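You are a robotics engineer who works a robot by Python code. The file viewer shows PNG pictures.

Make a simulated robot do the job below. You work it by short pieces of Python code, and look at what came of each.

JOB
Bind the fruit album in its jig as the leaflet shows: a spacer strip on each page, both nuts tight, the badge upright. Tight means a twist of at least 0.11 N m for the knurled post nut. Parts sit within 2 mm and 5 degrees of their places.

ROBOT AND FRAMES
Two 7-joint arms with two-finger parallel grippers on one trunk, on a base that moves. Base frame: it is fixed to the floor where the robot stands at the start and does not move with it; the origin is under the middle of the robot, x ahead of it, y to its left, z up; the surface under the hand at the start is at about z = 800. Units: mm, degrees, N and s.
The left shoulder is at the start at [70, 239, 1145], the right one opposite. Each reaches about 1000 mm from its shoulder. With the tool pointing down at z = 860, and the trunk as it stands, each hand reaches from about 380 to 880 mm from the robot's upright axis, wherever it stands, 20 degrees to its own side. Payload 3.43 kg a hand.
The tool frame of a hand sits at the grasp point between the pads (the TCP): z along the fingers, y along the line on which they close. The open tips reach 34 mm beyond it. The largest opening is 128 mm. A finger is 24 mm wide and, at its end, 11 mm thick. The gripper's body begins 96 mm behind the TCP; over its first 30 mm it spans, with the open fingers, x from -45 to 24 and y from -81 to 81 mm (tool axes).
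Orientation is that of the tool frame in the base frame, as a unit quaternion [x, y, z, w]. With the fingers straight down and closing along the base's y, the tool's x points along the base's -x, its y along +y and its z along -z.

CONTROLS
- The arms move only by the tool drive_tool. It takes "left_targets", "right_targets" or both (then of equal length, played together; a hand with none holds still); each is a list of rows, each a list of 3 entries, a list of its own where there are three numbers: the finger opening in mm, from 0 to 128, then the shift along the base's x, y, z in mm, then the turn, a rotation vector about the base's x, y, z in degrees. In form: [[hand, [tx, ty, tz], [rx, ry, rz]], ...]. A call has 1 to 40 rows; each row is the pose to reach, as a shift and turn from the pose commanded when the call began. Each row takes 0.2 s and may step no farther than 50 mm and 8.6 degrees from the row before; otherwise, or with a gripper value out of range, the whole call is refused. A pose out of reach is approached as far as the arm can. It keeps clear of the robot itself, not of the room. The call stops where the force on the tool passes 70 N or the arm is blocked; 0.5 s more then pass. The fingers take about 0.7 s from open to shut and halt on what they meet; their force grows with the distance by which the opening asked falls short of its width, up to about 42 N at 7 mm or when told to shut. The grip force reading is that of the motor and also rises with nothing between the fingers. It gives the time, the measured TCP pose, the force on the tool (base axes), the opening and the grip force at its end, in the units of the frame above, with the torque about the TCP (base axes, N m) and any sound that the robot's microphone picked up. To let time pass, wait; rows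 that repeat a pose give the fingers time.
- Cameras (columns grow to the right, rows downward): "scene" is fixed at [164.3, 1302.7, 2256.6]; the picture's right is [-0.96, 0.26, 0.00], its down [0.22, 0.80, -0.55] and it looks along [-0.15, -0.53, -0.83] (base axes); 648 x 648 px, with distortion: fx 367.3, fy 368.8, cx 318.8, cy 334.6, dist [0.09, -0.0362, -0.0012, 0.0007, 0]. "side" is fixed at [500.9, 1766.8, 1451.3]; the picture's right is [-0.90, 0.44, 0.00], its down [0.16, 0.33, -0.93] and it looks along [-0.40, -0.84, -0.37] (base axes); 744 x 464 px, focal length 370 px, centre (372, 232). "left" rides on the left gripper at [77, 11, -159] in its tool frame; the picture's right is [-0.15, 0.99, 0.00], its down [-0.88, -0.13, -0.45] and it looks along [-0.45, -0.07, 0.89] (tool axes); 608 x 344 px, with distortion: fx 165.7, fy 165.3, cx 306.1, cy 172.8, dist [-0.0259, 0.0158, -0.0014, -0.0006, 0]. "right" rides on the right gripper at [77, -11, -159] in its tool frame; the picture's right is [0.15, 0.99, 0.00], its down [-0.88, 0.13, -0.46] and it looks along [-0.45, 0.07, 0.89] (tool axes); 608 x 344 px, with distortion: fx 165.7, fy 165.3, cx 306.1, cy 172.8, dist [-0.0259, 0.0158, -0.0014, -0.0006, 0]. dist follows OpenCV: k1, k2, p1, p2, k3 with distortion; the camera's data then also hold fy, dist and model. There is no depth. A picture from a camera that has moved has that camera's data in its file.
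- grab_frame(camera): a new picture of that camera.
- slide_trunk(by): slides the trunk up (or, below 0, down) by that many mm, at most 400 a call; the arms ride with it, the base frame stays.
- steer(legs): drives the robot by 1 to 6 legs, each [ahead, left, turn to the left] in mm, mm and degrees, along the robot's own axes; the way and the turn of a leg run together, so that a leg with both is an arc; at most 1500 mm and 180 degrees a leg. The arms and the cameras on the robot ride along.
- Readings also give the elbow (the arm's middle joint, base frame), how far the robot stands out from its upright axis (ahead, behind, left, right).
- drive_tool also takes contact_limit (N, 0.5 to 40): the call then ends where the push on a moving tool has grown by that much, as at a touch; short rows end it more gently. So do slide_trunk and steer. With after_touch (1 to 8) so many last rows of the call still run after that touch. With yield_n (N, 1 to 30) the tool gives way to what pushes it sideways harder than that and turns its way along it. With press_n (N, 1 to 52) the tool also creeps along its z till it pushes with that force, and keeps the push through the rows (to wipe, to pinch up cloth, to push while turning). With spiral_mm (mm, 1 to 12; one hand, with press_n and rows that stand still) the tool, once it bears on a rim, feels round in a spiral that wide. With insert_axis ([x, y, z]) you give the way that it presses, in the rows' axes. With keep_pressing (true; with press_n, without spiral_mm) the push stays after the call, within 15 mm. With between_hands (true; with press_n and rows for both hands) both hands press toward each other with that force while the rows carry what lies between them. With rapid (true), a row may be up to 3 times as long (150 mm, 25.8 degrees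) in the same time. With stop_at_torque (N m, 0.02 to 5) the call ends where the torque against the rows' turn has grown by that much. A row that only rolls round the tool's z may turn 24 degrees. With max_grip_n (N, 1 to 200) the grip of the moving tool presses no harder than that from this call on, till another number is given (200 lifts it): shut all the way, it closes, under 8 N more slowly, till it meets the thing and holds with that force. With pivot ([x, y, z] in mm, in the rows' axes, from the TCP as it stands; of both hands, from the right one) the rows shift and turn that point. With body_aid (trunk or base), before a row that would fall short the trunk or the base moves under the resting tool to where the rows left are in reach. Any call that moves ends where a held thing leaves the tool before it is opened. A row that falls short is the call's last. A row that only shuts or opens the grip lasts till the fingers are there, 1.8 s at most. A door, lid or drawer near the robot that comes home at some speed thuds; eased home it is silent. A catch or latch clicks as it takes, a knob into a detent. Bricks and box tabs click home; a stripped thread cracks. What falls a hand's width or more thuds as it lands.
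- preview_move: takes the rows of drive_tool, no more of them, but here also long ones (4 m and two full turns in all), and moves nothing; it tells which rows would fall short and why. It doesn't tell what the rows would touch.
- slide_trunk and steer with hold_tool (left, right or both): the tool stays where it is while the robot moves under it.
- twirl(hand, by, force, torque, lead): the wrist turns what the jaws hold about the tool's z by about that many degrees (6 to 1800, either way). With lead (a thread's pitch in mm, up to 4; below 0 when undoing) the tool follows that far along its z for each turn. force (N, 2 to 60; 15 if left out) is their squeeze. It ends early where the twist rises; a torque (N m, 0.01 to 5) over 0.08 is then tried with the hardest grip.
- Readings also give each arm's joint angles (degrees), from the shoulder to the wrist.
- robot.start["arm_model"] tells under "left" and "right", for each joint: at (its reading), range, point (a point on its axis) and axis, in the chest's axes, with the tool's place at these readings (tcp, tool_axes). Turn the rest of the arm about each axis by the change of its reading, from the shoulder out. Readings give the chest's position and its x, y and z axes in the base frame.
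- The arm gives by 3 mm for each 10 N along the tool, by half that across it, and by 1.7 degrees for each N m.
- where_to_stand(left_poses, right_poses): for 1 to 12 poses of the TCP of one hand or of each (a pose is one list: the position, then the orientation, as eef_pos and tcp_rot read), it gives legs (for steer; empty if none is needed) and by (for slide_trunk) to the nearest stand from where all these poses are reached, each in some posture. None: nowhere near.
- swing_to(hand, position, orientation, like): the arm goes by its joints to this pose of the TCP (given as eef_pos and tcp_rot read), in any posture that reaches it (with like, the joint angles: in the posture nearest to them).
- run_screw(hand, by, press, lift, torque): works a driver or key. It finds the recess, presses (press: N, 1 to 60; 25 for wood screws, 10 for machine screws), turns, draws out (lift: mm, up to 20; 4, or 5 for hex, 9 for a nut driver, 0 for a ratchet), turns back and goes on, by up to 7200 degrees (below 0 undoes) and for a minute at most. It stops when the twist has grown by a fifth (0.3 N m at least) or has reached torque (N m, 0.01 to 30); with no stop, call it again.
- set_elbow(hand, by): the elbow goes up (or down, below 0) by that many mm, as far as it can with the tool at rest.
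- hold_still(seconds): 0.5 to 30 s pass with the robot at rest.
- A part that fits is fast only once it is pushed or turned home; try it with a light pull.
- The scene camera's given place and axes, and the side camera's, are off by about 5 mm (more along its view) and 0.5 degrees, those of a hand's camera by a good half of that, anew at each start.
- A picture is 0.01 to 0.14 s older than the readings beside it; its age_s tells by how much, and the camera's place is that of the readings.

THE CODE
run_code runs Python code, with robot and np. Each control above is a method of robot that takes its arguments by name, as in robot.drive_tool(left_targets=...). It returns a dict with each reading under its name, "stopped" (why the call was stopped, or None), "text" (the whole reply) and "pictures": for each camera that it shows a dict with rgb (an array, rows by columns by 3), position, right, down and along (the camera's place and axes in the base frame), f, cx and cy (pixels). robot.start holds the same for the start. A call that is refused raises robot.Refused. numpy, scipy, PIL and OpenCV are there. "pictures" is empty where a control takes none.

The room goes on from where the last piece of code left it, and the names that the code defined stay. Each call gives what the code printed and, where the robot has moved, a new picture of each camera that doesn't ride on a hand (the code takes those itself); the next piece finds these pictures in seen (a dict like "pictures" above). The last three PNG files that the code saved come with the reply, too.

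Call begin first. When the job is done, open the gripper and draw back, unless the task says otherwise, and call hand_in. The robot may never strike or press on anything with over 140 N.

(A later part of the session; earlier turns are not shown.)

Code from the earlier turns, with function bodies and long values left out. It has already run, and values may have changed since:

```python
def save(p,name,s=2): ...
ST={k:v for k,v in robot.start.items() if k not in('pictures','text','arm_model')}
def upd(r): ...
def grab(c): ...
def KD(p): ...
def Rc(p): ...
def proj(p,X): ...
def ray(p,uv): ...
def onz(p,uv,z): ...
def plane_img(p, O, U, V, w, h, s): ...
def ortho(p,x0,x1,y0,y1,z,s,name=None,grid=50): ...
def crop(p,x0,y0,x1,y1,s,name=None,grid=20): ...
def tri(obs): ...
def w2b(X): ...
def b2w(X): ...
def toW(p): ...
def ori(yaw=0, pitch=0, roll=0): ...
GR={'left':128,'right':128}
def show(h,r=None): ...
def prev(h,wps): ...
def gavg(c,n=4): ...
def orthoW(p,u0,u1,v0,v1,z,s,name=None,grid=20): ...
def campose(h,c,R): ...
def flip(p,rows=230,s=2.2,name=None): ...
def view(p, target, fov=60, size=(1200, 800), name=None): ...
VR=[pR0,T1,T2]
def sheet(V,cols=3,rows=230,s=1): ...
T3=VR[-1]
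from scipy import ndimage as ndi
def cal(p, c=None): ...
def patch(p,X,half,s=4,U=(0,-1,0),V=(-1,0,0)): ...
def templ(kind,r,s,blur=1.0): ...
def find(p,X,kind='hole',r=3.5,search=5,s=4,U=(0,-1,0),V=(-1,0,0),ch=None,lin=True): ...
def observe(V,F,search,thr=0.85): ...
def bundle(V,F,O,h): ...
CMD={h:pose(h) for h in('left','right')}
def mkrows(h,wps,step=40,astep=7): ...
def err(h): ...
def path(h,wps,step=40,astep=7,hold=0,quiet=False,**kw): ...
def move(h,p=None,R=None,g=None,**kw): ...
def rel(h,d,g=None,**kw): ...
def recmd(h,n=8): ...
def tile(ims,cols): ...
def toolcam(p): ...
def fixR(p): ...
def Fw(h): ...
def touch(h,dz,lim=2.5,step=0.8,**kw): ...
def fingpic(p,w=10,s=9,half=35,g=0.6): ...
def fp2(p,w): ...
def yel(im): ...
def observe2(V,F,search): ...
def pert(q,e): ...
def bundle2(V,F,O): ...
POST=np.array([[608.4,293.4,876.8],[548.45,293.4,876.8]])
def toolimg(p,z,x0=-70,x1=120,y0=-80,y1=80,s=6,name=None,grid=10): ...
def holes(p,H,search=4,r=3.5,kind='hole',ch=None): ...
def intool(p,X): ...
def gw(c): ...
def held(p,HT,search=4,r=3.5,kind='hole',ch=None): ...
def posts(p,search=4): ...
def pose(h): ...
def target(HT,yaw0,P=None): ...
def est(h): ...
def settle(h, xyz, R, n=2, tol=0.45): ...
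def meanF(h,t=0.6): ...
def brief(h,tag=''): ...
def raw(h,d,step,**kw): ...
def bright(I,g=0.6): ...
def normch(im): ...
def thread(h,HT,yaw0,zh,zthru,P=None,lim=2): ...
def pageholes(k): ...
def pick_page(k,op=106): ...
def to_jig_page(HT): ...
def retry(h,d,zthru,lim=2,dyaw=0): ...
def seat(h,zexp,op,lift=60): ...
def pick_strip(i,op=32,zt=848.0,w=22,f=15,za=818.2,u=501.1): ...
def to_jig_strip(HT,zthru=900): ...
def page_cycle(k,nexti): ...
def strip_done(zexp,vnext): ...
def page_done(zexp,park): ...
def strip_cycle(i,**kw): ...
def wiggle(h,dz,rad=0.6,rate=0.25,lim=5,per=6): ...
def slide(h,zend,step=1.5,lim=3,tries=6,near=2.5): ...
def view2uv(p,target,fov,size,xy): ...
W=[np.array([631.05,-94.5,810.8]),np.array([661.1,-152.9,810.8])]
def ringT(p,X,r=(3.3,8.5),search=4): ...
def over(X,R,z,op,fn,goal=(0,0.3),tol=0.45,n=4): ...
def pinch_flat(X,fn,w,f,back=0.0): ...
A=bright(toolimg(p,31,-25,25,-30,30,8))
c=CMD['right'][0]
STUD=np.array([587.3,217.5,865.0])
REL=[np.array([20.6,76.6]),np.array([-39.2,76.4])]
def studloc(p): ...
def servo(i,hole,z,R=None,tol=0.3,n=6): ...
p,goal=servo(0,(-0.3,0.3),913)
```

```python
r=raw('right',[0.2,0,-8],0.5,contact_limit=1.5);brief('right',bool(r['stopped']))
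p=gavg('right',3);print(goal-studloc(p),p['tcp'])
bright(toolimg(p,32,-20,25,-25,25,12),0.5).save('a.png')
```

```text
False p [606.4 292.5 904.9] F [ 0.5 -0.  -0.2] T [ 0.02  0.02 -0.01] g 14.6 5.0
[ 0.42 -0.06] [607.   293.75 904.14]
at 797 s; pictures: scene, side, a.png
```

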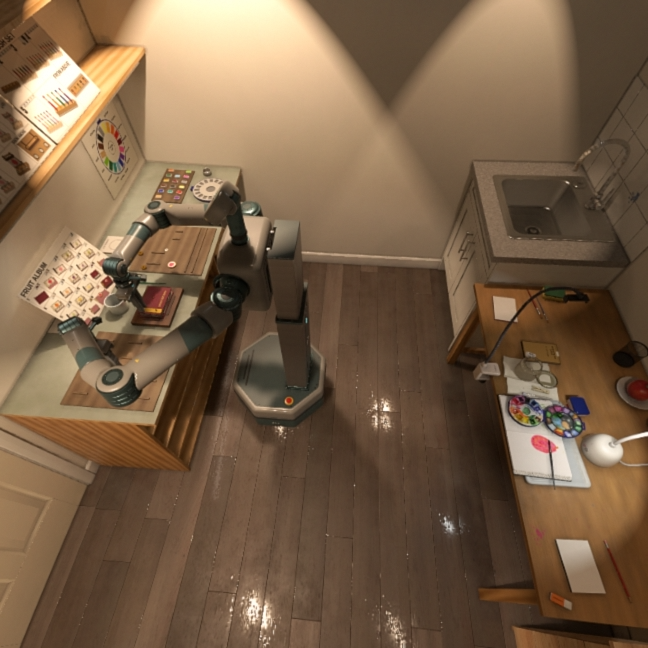

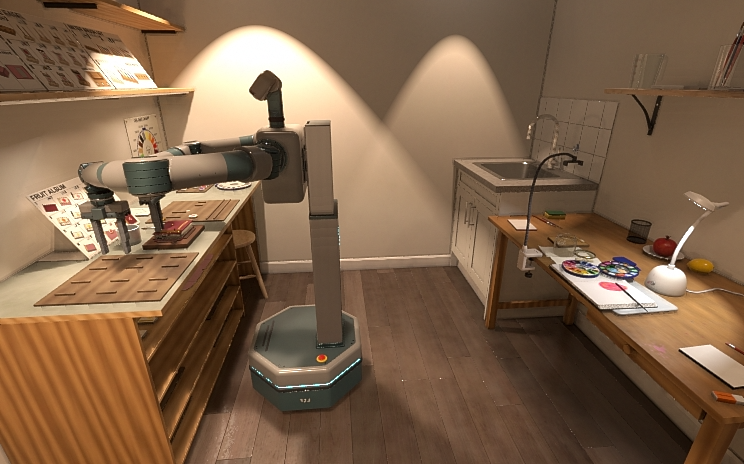

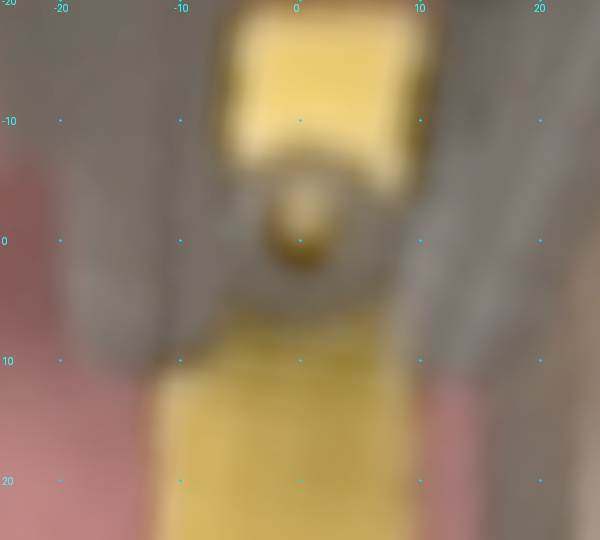

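```python
def drop_small(op):
    r=raw('right',[0,0,-8],0.6,contact_limit=2);p=gw('right');brief('right','seat '+str(bool(r['stopped']))+str(p['tcp']))
    raw('right',[0,0,0.6],1)
    move('right',g=op,hold=3,quiet=True)
    c=CMD['right'][0];path('right',[(c+[0,0,16],None,None),([c[0],c[1],928],None,None)],step=6,quiet=True)
    move('right',[650,293,925],hold=1,quiet=True);p=gavg('right',3)
    return bright(orthoW(cal(p),520,640,265,325,868,6),0.8)
drop_small(23).save('a.png')
def pick_washer(X,R):
    p,T=over(X,R,850,23,ringT)
    r=raw('right',[0,0,-12],0.6,contact_limit=2);brief('right','touch '+str(bool(r['stopped'])))
    raw('right',[0,0,-0.6],1);print(meanF('right'))
    p=gavg('right',2);T,sc=ringT(p,X);print(T,sc);A=bright(toolimg(p,31,-25,25,-25,25,7))
    move('right',g=15,max_grip_n=3.5,hold=7,quiet=True);brief('right')
    move('right',g=11.5,max_grip_n=3.5,hold=7,quiet=True);brief('right')
    p=gavg('right',3);B=bright(toolimg(p,31,-25,25,-25,25,7))
    if ST['right_grip_width']>13.5:
        rel('right',[0,0,6],step=1.5,hold=1,quiet=True);brief('right');p=gavg('right',3)
    return tile([A,B,bright(toolimg(p,31,-25,25,-25,25,7))],3)
move('right',[650,0,925],ori(-45),quiet=True)
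pick_washer(W[1],ori(-90)).save('b.png')
```

```text
seat True[607.23 294.05 897.91] p [606.8 295.1 899.2] F [-0.2  0.   0. ] T [ 0.03 -0.04  0.  ] g 14.6 4.9
  off [-0.75  0.07 -1.34] [-0.2   0.07  0.1 ]
  see [-0.42 -0.72 39.3 ] 0.97 [0.11 0.21 0.01]
  see [-0.67  0.29 40.23] 0.97 [0.19 0.04 0.1 ]
  see [ 0.65  0.29 39.35] 0.97 [0.23 0.18 0.04]
  see [ 0.74  0.3  39.35] 0.96 [0.23 0.17 0.01]
   touch True p [ 658.8 -153.5  842. ] F [-0.3 -0.7  0.5] T [ 0.01 -0.02  0.01] g 22.7 0.3
[-0.15 -0.16  1.6 ]
[ 0.16  0.8  29.91] 0.94
    p [ 658.6 -153.4  841.9] F [-1.2  0.6  3.9] T [ 0.01 -0.02  0.05] g 15.1 0.1
    p [ 658.7 -153.5  841.9] F [ 0.7 -0.1  2.8] T [-0.02 -0.06  0.01] g 11.9 0.3
at 821 s; pictures: scene, side, a.png, b.png
```

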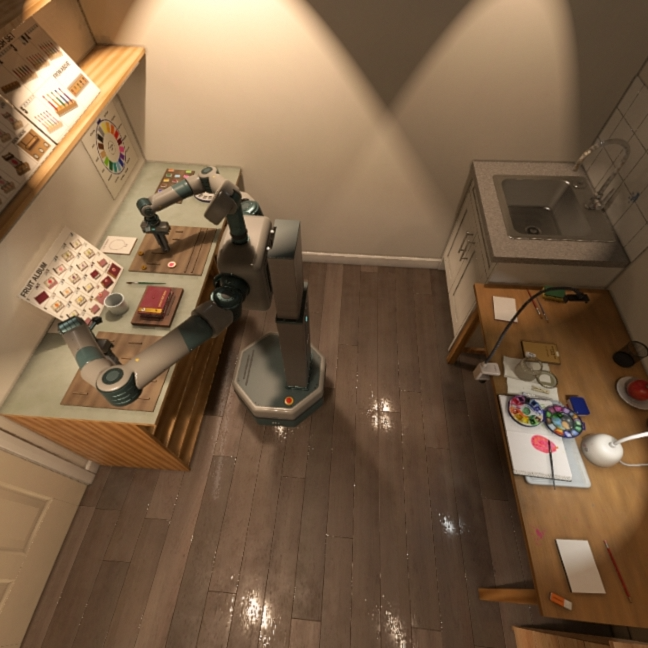

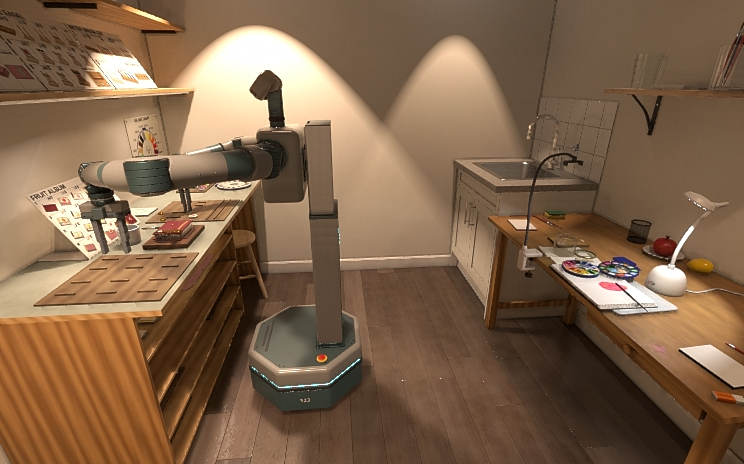

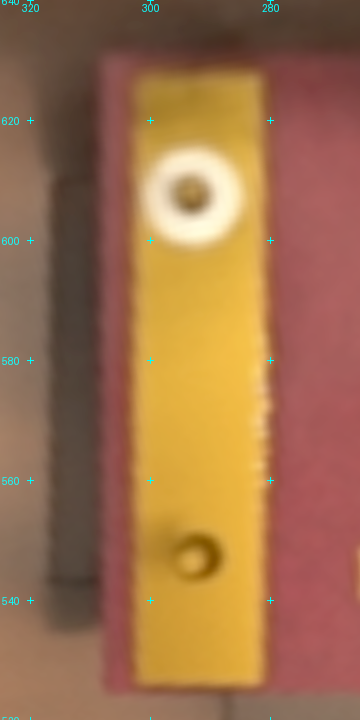

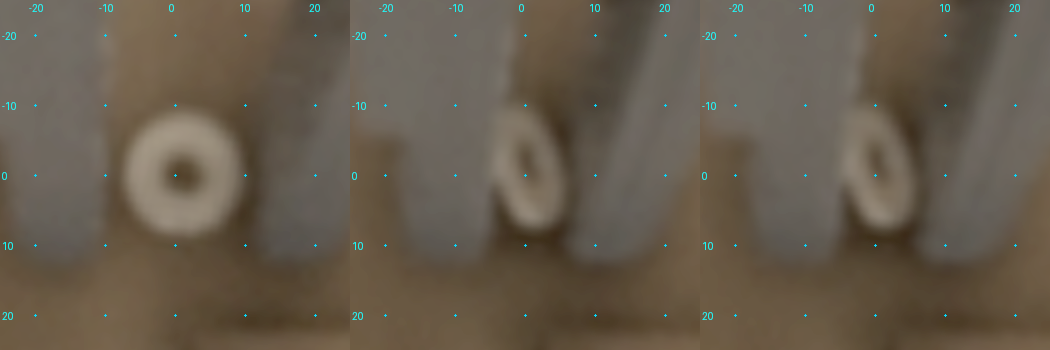

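```python
move('right',g=16,hold=3,quiet=True);p=gavg('right',2);A=bright(toolimg(p,31,-25,25,-25,25,7))
move('right',g=23,hold=3,quiet=True);p=gavg('right',2);B=bright(toolimg(p,31,-25,25,-25,25,7))
print(ringT(p,p['tcp']*[1,1,0]+[0,0,810.8]));brief('right')
tile([A,B],2).save('a.png')
```

```text
(array([ 1.73, -2.9 , 30.27]), 0.94)
    p [ 659.4 -154.5  841.8] F [-2.5 -0.7  2.9] T [-0.01  0.03  0.01] g 22.5 0.0
at 824 s; pictures: scene, side, a.png
```

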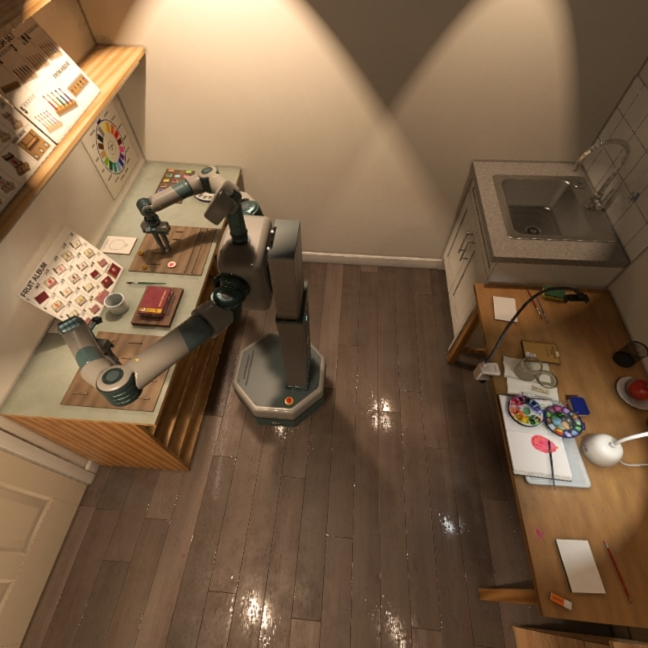

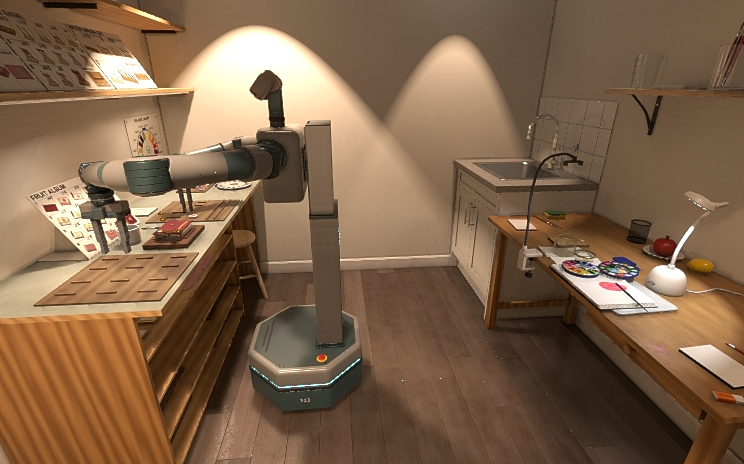

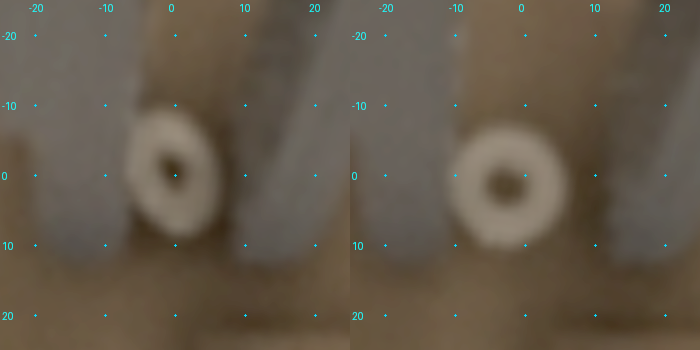

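```python
move('right',g=27,hold=2,quiet=True)
raw('right',[0,0,7],2)
W[1]=np.array([656.6,-152.5,810.8])
p=gavg('right',2);H,sc=holes(p,[W[1]],6,(3.3,8.5),'ring');print(H,sc);W[1]=H[0]
def pick_washer(X,R,g1=17.4,g2=14.2,f=3.0):
    p,T=over(X,R,849,22,ringT)
    r=raw('right',[0,0,-12],0.6,contact_limit=2);brief('right','touch '+str(bool(r['stopped'])))
    raw('right',[0,0,-0.5],1);print(meanF('right'))
    p=gavg('right',2);T,sc=ringT(p,X);print(T,sc);A=bright(toolimg(p,31,-25,25,-25,25,7))
    move('right',g=g1,max_grip_n=f,hold=5,quiet=True);brief('right')
    p=gavg('right',3);B=bright(toolimg(p,31,-25,25,-25,25,7))
    move('right',g=g2,max_grip_n=f,hold=7,quiet=True);brief('right')
    p=gavg('right',3)
    return tile([A,B,bright(toolimg(p,31,-25,25,-25,25,7))],3)
pick_washer(W[1],ori(-90)).save('b.png')
```

```text
[[ 656.73 -151.68  810.8 ]] [0.97]
  off [-0.73 -0.18 -0.42] [ 0.   -0.13  0.12]
  see [-0.14 -0.01 38.48] 0.95 [ 0.01 -0.03  0.  ]
   touch True p [ 657.3 -151.1  841.6] F [ 0.7 -0.9  0. ] T [-0.01 -0.03  0.03] g 21.1 0.0
[-0.27  0.43  1.7 ]
[-0.41 -0.54 30.83] 0.93
    p [ 658.3 -151.8  841.2] F [ 0.1 -0.6  2.3] T [ 0.01 -0.02  0.01] g 17.7 0.0
right t 836.2 p [ 658.4 -151.7  841.3] ypr [-90.  -0.   0.] F [ 0.1 -0.3 -0.5] T [ 0.   -0.03  0.01] g 21.7 0.2 J [76, 54, -85, 93, -99, 84, -51] STOP:stopped in row 5 (right hand): the held thing left the tool; the commanded pose is now the measured one
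   > right joints allow a turn about the tool's z of: [220.0, -120.0]
   > stopped in row 5 (right hand): the held thing left the tool; the commanded pose is now the measured one
    p [ 658.4 -151.7  841.3] F [ 0.1 -0.3 -0.5] T [ 0.   -0.03  0.01] g 21.7 0.2
at 836 s; pictures: scene, side, b.png
```

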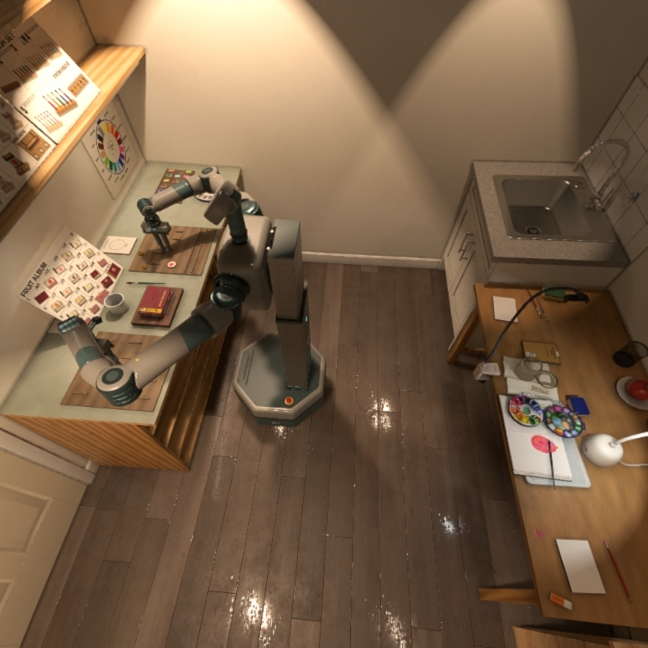

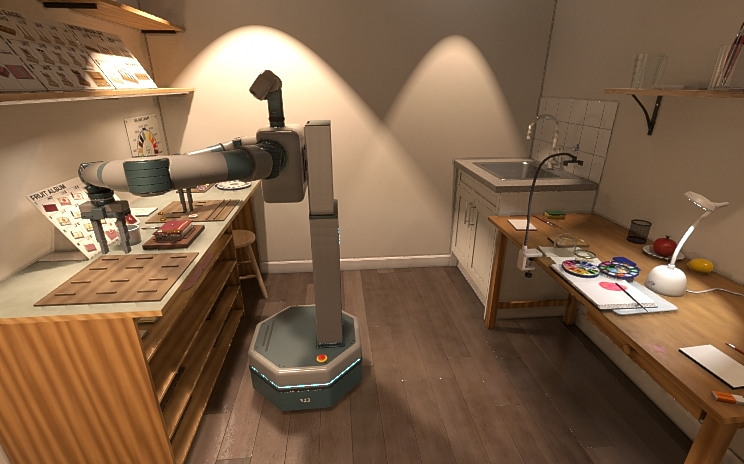

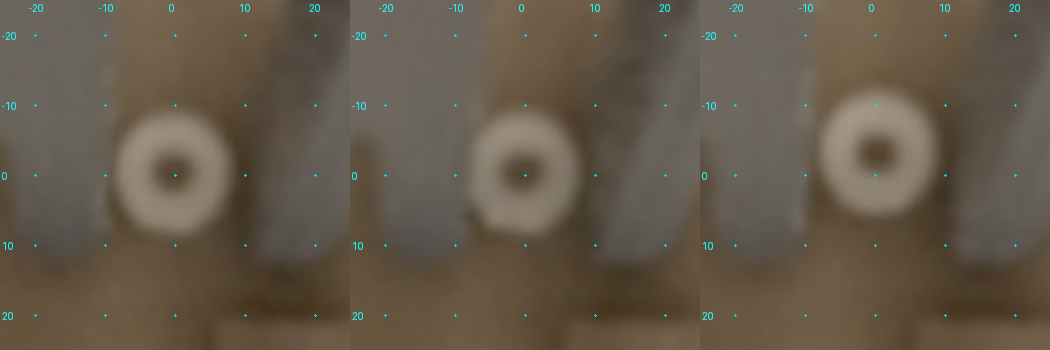

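```python
GR['right']=26
move('right',g=26,hold=2,quiet=True)
raw('right',[0,0,7],2)
p=gavg('right',2);H,sc=holes(p,[W[1]+[0,-3,0]],6,(3.3,8.5),'ring');print(H,sc);W[1]=H[0]
def approach_washer(X,R):
    p,T=over(X,R,849,21,ringT)
    r=raw('right',[0,0,-12],0.6,contact_limit=2);brief('right','touch '+str(bool(r['stopped'])))
    raw('right',[0,0,-0.5],1);print(meanF('right'))
    p=gavg('right',2);T,sc=ringT(p,X);print(T,sc);return bright(toolimg(p,31,-25,25,-25,25,7))
A=approach_washer(W[1],ori(-90))
r=move('right',g=0,max_grip_n=2.5,hold=6)
p=gavg('right',3);tile([A,bright(toolimg(p,31,-25,25,-25,25,7))],2).save('a.png')
```

```text
[[ 657.5  -154.12  810.8 ]] [0.96]
  off [-0.52  1.66  0.45] [0.01 0.14 0.08]
  see [ 0.2   1.54 39.14] 0.95 [-0.   -0.22  0.04]
  see [ 0.21  0.28 39.  ] 0.95 [ 0.18 -0.24  0.02]
   touch True p [ 657.6 -154.4  842. ] F [-0.2  0.3 -0.7] T [ 0.02 -0.    0.02] g 21.6 0.1
[-2.38  0.07  2.8 ]
[-0.24 -0.15 31.05] 0.94
right t 848.6 p [ 658.9 -155.3  841.2] ypr [-89.9   0.1  -0.1] F [-0.6 -0.2  2.6] T [ 0.03 -0.04  0.02] g 14.7 4.5 J [75, 55, -84, 92, -99, 84, -52] 
   > right joints allow a turn about the tool's z of: [220.0, -120.0]
at 849 s; pictures: scene, side, a.png
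```

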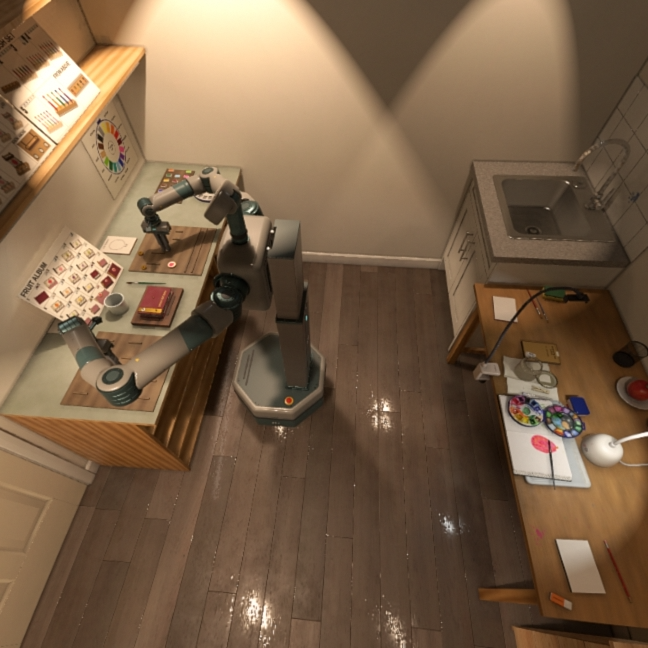

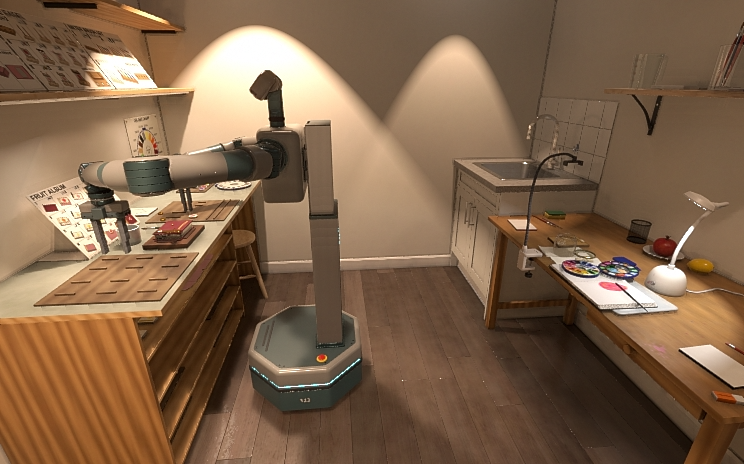

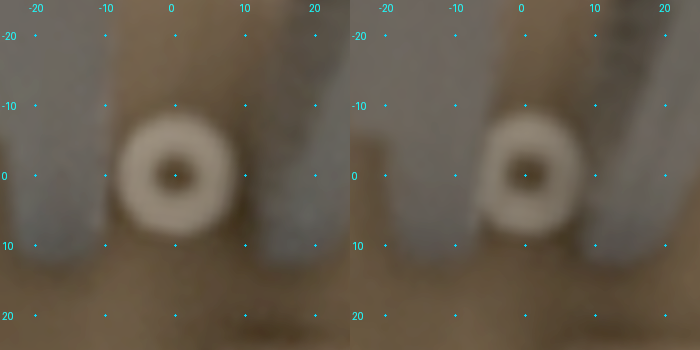

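```python
rel('right',[0,0,6],step=1.5,hold=1,quiet=True);brief('right');p=gavg('right',3);A=bright(toolimg(p,32,-20,20,-20,20,10),0.5)
print(held(p,[np.array([0,0.3,32])],2,3.2,'hole'))
assert ST['right_grip_width']>13.5
c=CMD['right'][0]
path('right',[(c+[0,0,20],None,None),([c[0],c[1],925],None,None),([600,50,925],ori(-45),None),([548,293.3,925],ori(0),None)],step=22,astep=5,quiet=True)
brief('right')
p,goal=servo(1,(-0.5,0.25),913)
tile([A,bright(toolimg(p,32,-20,20,-20,20,10),0.5)],2).save('a.png')
```

```text
p [ 658.5 -154.4  846.9] F [-0.4  0.  -0.2] T [-0.02 -0.01 -0.04] g 14.7 4.8
(array([[-0.55,  0.52, 32.  ]]), [0.89])
    p [547.7 290.5 925. ] F [-0.7  0.5 -0.6] T [ 0.    0.   -0.02] g 14.7 4.4
  servo [1.85 0.83] [547.76 291.25 913.32] [ 0.09 -0.01  0.01]
  servo [0.07 0.96] [545.8  291.3  912.27] [ 0.21  0.04 -0.02]
  servo [-0.51 -0.4 ] [549.62 292.93 912.55] [0.18 0.05 0.03]
  servo [-0.63 -0.34] [549.66 292.95 912.57] [0.18 0.04 0.03]
  servo [0.45 0.15] [548.05 293.72 912.24] [ 0.22 -0.01  0.06]
  servo [0.44 0.22] [548.07 293.71 912.2 ] [0.21 0.02 0.05]
at 860 s; pictures: scene, side, a.png
```

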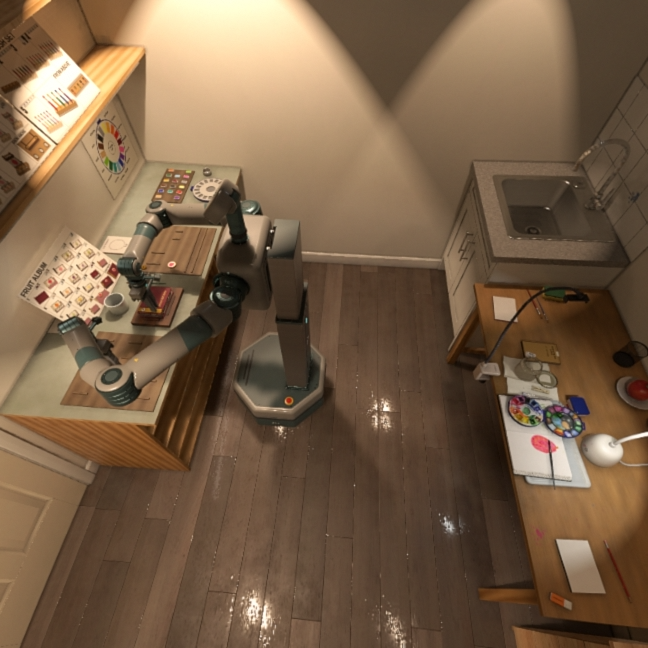

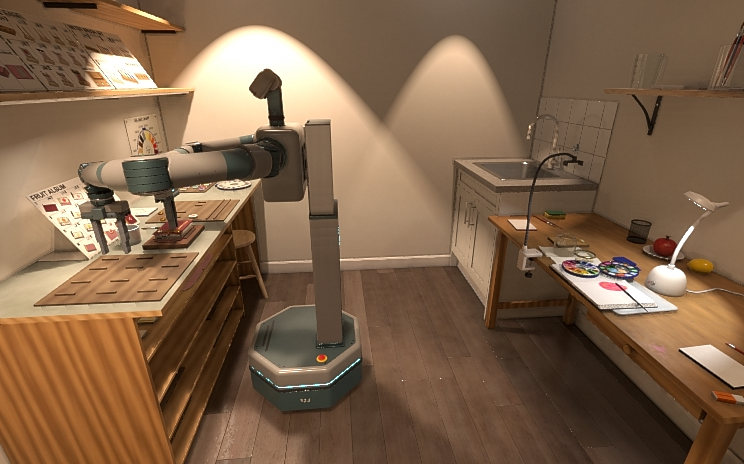

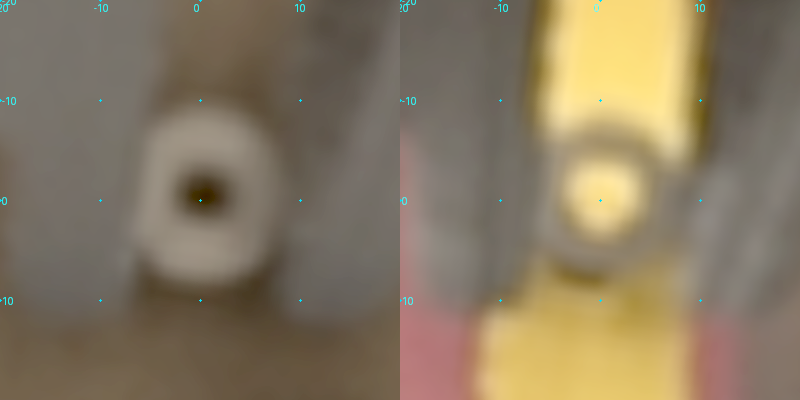

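```python
r=raw('right',[0.15,0.1,-8],0.5,contact_limit=1.5);brief('right',bool(r['stopped']))
p=gavg('right',3);print(goal-studloc(p),p['tcp'])
bright(toolimg(p,32,-20,25,-25,25,12),0.5).save('a.png')
```

```text
False p [549.5 292.3 904.1] F [-0.4  0.  -0.2] T [-0.02  0.02 -0.03] g 14.7 5.0
[-0.2   0.46] [547.55 294.15 904.03]
at 863 s; pictures: scene, side, a.png
```

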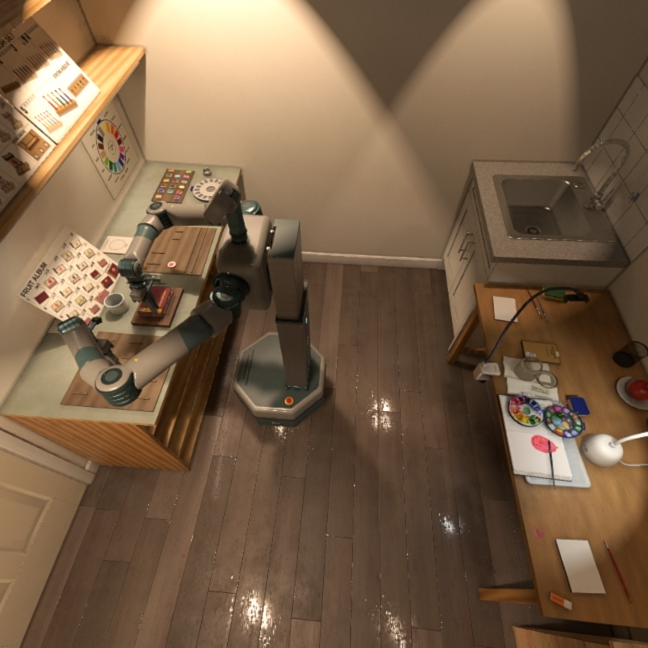

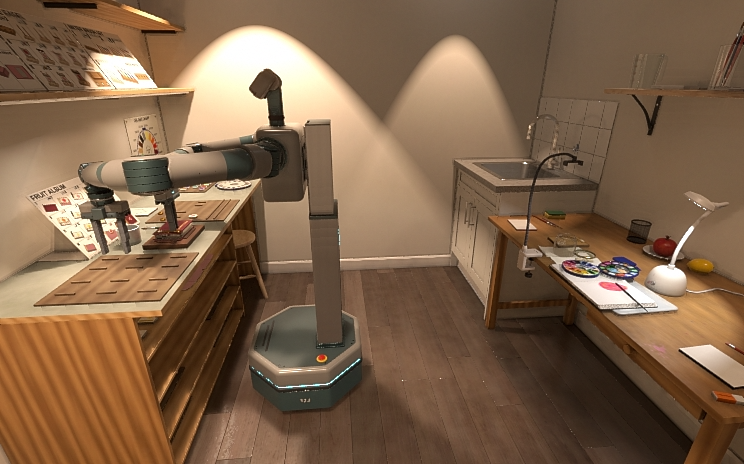

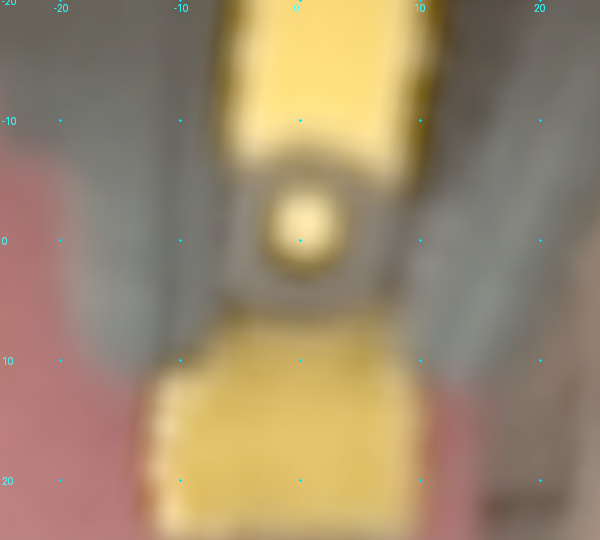

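```python
drop_small(23).save('a.png')
path('right',[([700,50,925],ori(0),40),([760,-38,880],None,None)],quiet=True,hold=1)
NV=[gavg('right',3)]
move('right',[700,-38,880],hold=1,quiet=True);NV.append(gavg('right',3))
NUT=[np.array([734,-7,816.]),np.array([743,-68,816.])]
for j in range(2):
    ob=[]
    for p in NV+VR[1:]:
        q=cal(p);d=NUT[j]-q['position']
        if np.linalg.norm(d)>380 or -d[2]/np.linalg.norm(d)<0.65: continue
        Y,sc,uv=find(q,NUT[j],'hole',2.6,5)
        if sc>0.88: ob.append((q,uv))
    X,e=tri(ob);print(X,len(ob),np.round(e,1).tolist());NUT[j]=X
bright(orthoW(cal(NV[0]),690,790,-100,20,NUT[0][2],7,grid=10),0.7).save('b.png')
bright(view(cal(T3),[738,-38,812],30,(1000,500)),0.7).save('c.png')
```

```text
seat True[548.65 292.76 898.84] p [547.8 292.4 898.7] F [ 0.   0.8 -0.5] T [0.01 0.05 0.02] g 14.7 4.4
[732.25 -10.61 820.7 ] 6 [[0.4, -0.5], [0.2, 0.3], [0.5, -0.2], [0.1, 0.0], [-0.8, 1.4], [-0.1, -0.6]]
[ 399.71 -150.42 1387.77] 1 [[nan, nan]]
at 875 s; pictures: scene, side, a.png, b.png, c.png
```

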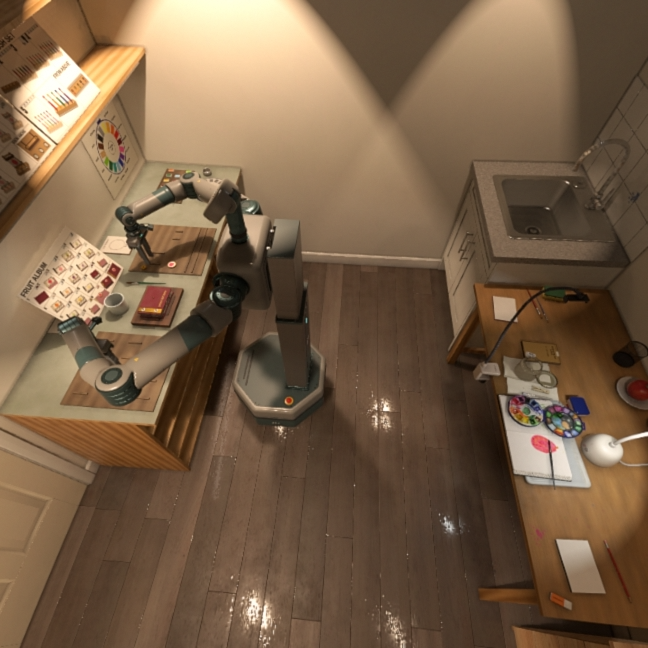

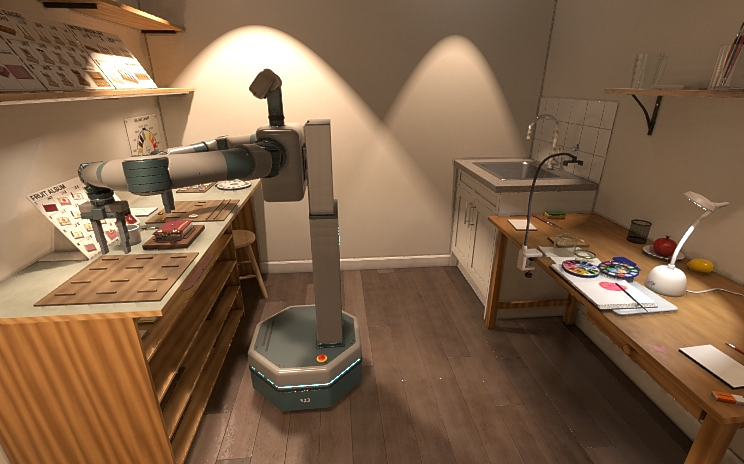

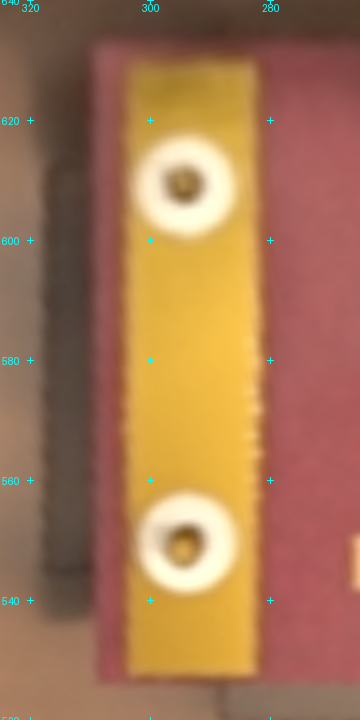

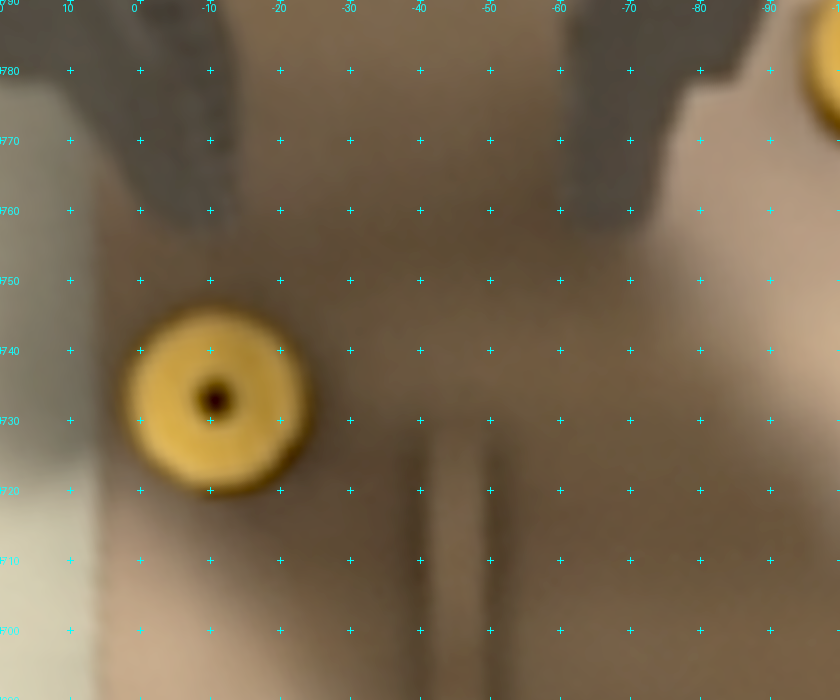

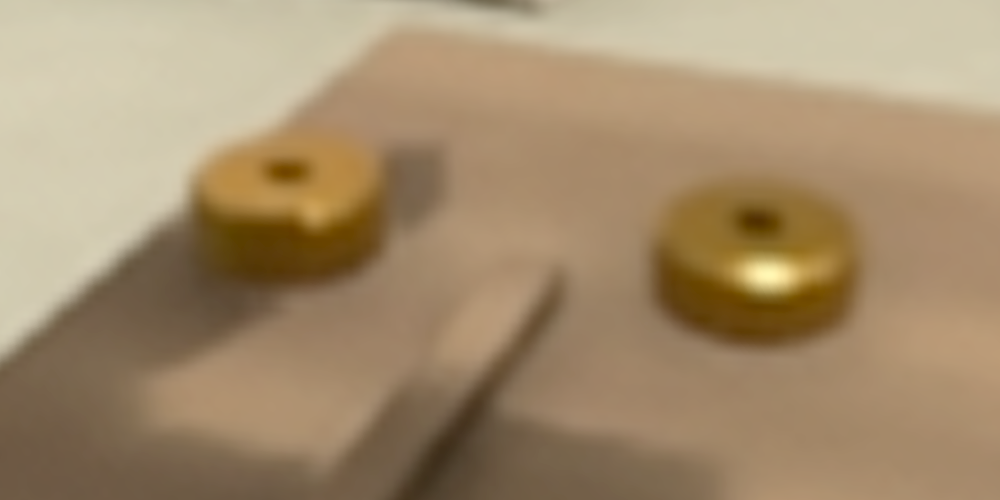

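```python
NUT[0][2]=820.3
def nutT(p,X):
    H,sc=holes(p,[X],4,2.6,'hole'); return intool(p,H)[0],sc[0]
def pick_nut(X):
    p,T=over(X,ori(0),860,33,nutT,goal=(0,0.3),tol=0.5)
    z=(p['tcp'][2]+pose('right')[0][2]+CMD['right'][0][2])/3
    r=raw('right',[0,0,844.3-z],1.2,contact_limit=2);brief('right','down '+str(bool(r['stopped'])))
    assert not r['stopped']
    for k in range(3):
        p=gavg('right',2);T,sc=nutT(p,X);z=(p['tcp'][2]+pose('right')[0][2]+844.3)/3;T[2]=z-X[2];T=held(p,[T],3,2.6)[0][0];print('  low',T,sc)
        if abs(T[0])<0.4 or k==2: break
        move('right',CMD['right'][0]+[-0.8*T[0],0,0],hold=1,quiet=True)
    move('right',g=12,max_grip_n=20,hold=5,quiet=True);brief('right','shut')
    p=gavg('right',2);A=bright(toolimg(p,T[2],-25,25,-30,30,8),0.7);T1=held(p,[T],3,2.6);print(T1)
    rel('right',[0,0,25],step=6,hold=1,quiet=True);brief('right','up')
    p=gavg('right',2);T2=held(p,[T],3,2.6);print(T2)
    return T2[0][0],tile([A,bright(toolimg(p,T[2],-25,25,-30,30,8),0.7)],2)
TN,I=pick_nut(NUT[0]);I.save('a.png')
```

```text
off [-1.87 -1.33  0.11] [0.07 0.05 0.04]
  see [ 2.12  1.77 39.33] 0.72 [0.04 0.06 0.11]
  see [ 1.18  0.31 38.95] 0.69 [-0.03  0.1   0.05]
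Traceback (most recent call last):
  File "code88", line 19, in <module>
    TN,I=pick_nut(NUT[0]);I.save('a.png')
         ~~~~~~~~^^^^^^^^
  File "code88", line 6, in pick_nut
    p,T=over(X,ori(0),860,33,nutT,goal=(0,0.3),tol=0.5)
        ~~~~^^^^^^^^^^^^^^^^^^^^^^^^^^^^^^^^^^^^^^^^^^^
  File "code72", line 12, in over
    assert sc>0.7
           ^^^^^^
AssertionError
at 878 s; pictures: scene, side
```

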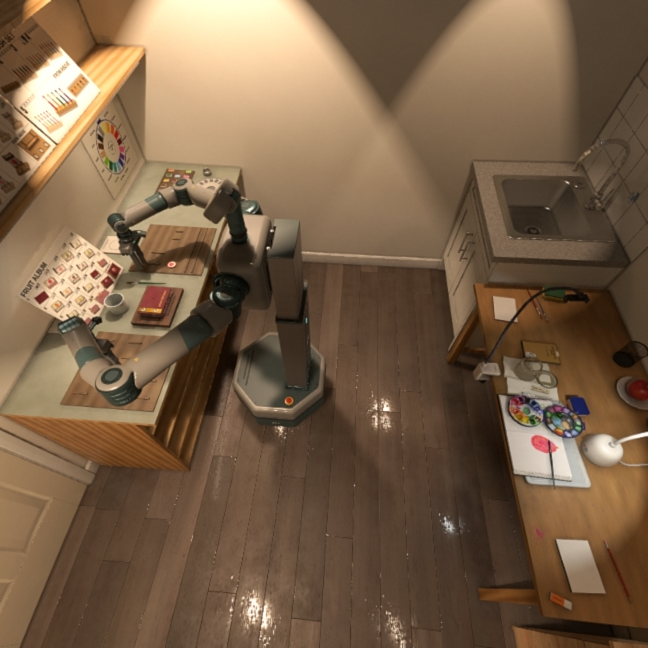

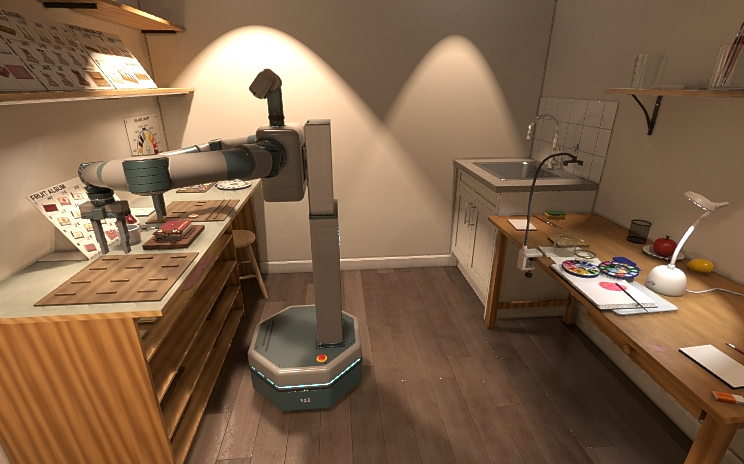

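```python
p=gavg('right',4);print(p['tcp'],pose('right')[0],CMD['right'][0],nutT(p,NUT[0]))
bright(toolimg(p,39.3,-25,25,-30,30,12),0.6).save('a.png')
```

```text
[732.69 -10.83 859.25] [732.2  -10.59 859.  ] [730.56  -9.43 860.  ] (array([ 1.2 ,  0.34, 38.95]), 0.7)
at 878 s; pictures: a.png
```

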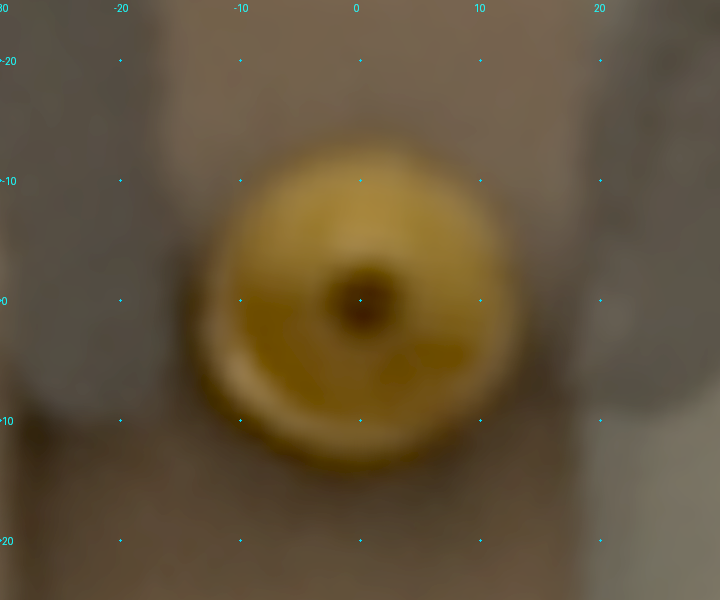

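```python
def dogch(im):
    g=np.log(im[...,:2].mean(2)+6); return (g-ndi.gaussian_filter(g,10,mode='nearest')).astype(np.float32)
print(held(p,[np.array([0,0,39.3])],4,2.6,ch=dogch))
def nutT(p,X):
    H,sc=holes(p,[X],4,2.6,'hole',dogch); return intool(p,H)[0],sc[0]
def pick_nut(X,go=True):
    if go: p,T=over(X,ori(0),860,33,nutT,goal=(0,0.3),tol=0.5)
    else: p=gw('right')
    z=(p['tcp'][2]+pose('right')[0][2]+CMD['right'][0][2])/3
    r=raw('right',[0,0,844.3-z],1.2,contact_limit=2);brief('right','down '+str(bool(r['stopped'])))
    assert not r['stopped']
    for k in range(3):
        p=gavg('right',2);T,sc=nutT(p,X);z=(p['tcp'][2]+pose('right')[0][2]+844.3)/3;T[2]=z-X[2];T=held(p,[T],3,2.6,ch=dogch)[0][0];print('  low',T,sc)
        if abs(T[0])<0.4 or k==2: break
        move('right',CMD['right'][0]+[-0.8*T[0],0,0],hold=1,quiet=True)
    move('right',g=12,max_grip_n=20,hold=5,quiet=True);brief('right','shut')
    p=gavg('right',2);A=bright(toolimg(p,T[2],-25,25,-30,30,8),0.7);T1=held(p,[T],3,2.6,ch=dogch);print(T1)
    rel('right',[0,0,25],step=6,hold=1,quiet=True);brief('right','up')
    p=gavg('right',2);T2=held(p,[T],3,2.6,ch=dogch);print(T2)
    return T2[0][0],tile([A,bright(toolimg(p,T[2],-25,25,-30,30,8),0.7)],2)
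TN,I=pick_nut(NUT[0],False);I.save('a.png')
```

```text
(array([[ 0.22,  0.4 , 39.3 ]]), [0.96])
   down False p [731.3  -9.5 844.3] F [-0.1  0.4  0. ] T [-0.01 -0.01  0.  ] g 32.7 0.0
  low [ 0.18 -0.49 24.53] 0.95
   shut p [730.9  -9.7 843.9] F [-0.4  0.5  0.1] T [-0.   -0.02  0.01] g 23.1 20.8
(array([[ 0.31,  0.03, 24.53]]), [0.95])
   up p [732.1 -10.4 870.3] F [ 0.9 -0.5 -0.6] T [-0.03 -0.   -0.01] g 23.1 20.2
(array([[-1.38, -0.01, 24.53]]), [0.71])
at 884 s; pictures: scene, side, a.png
```

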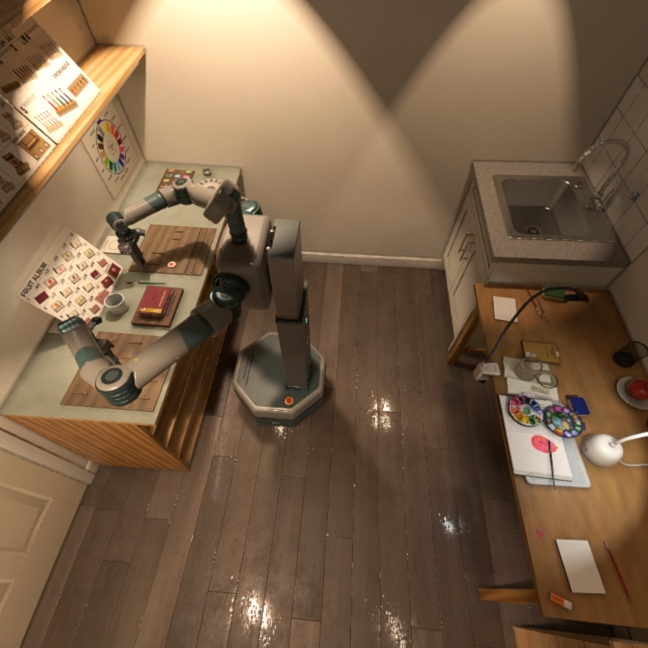

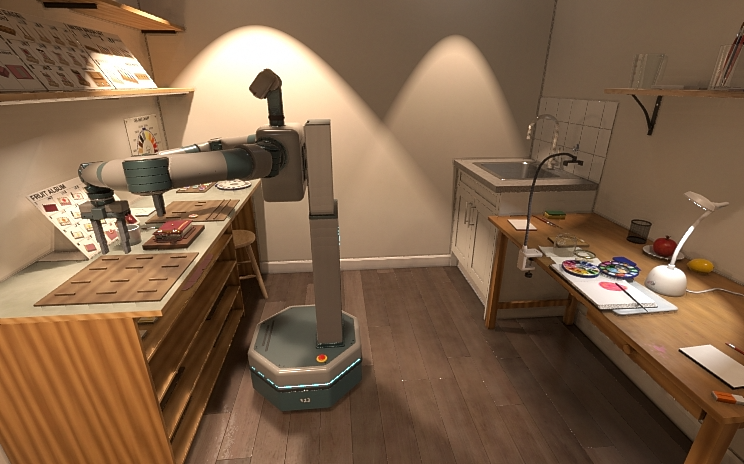

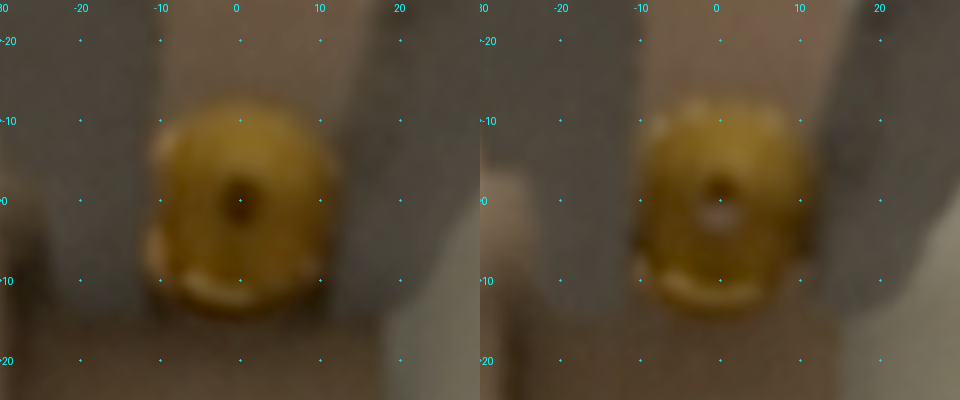

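```python
def nut_to_post(i,hole):
    c=CMD['right'][0]
    path('right',[([c[0],c[1],930],None,None),([620,150,930],None,None),([POST[i][0],293.3,930],ori(0),None)],step=30,quiet=True)
    p,goal=servo(i,hole,916.5)
    r=raw('right',[0,0,-12],0.5,contact_limit=2);brief('right',bool(r['stopped']))
    p=gavg('right',3);print(goal-studloc(p),p['tcp'],meanF('right'))
    return p,goal
p,goal=nut_to_post(0,(0,0.15))
bright(toolimg(p,26,-25,30,-30,30,10),0.6).save('a.png')
```

```text
servo [-0.99 -0.14] [608.96 293.38 916.68] [ 0.32 -0.02  0.22]
  servo [-0.38 -0.39] [608.55 294.64 915.67] [0.21 0.04 0.02]
  servo [0.53 1.02] [607.87 291.92 915.9 ] [0.28 0.03 0.03]
  servo [ 0.08 -0.15] [608.35 292.74 916.45] [ 0.2  -0.02  0.  ]
   True p [608.5 293.3 911.5] F [-0.8 -0.7  0.1] T [-0.02 -0.01  0.  ] g 23.1 20.5
[ 0.   -0.17] [607.77 294.05 911.83] [-0.1  -0.57 -0.7 ]
at 894 s; pictures: scene, side, a.png
```

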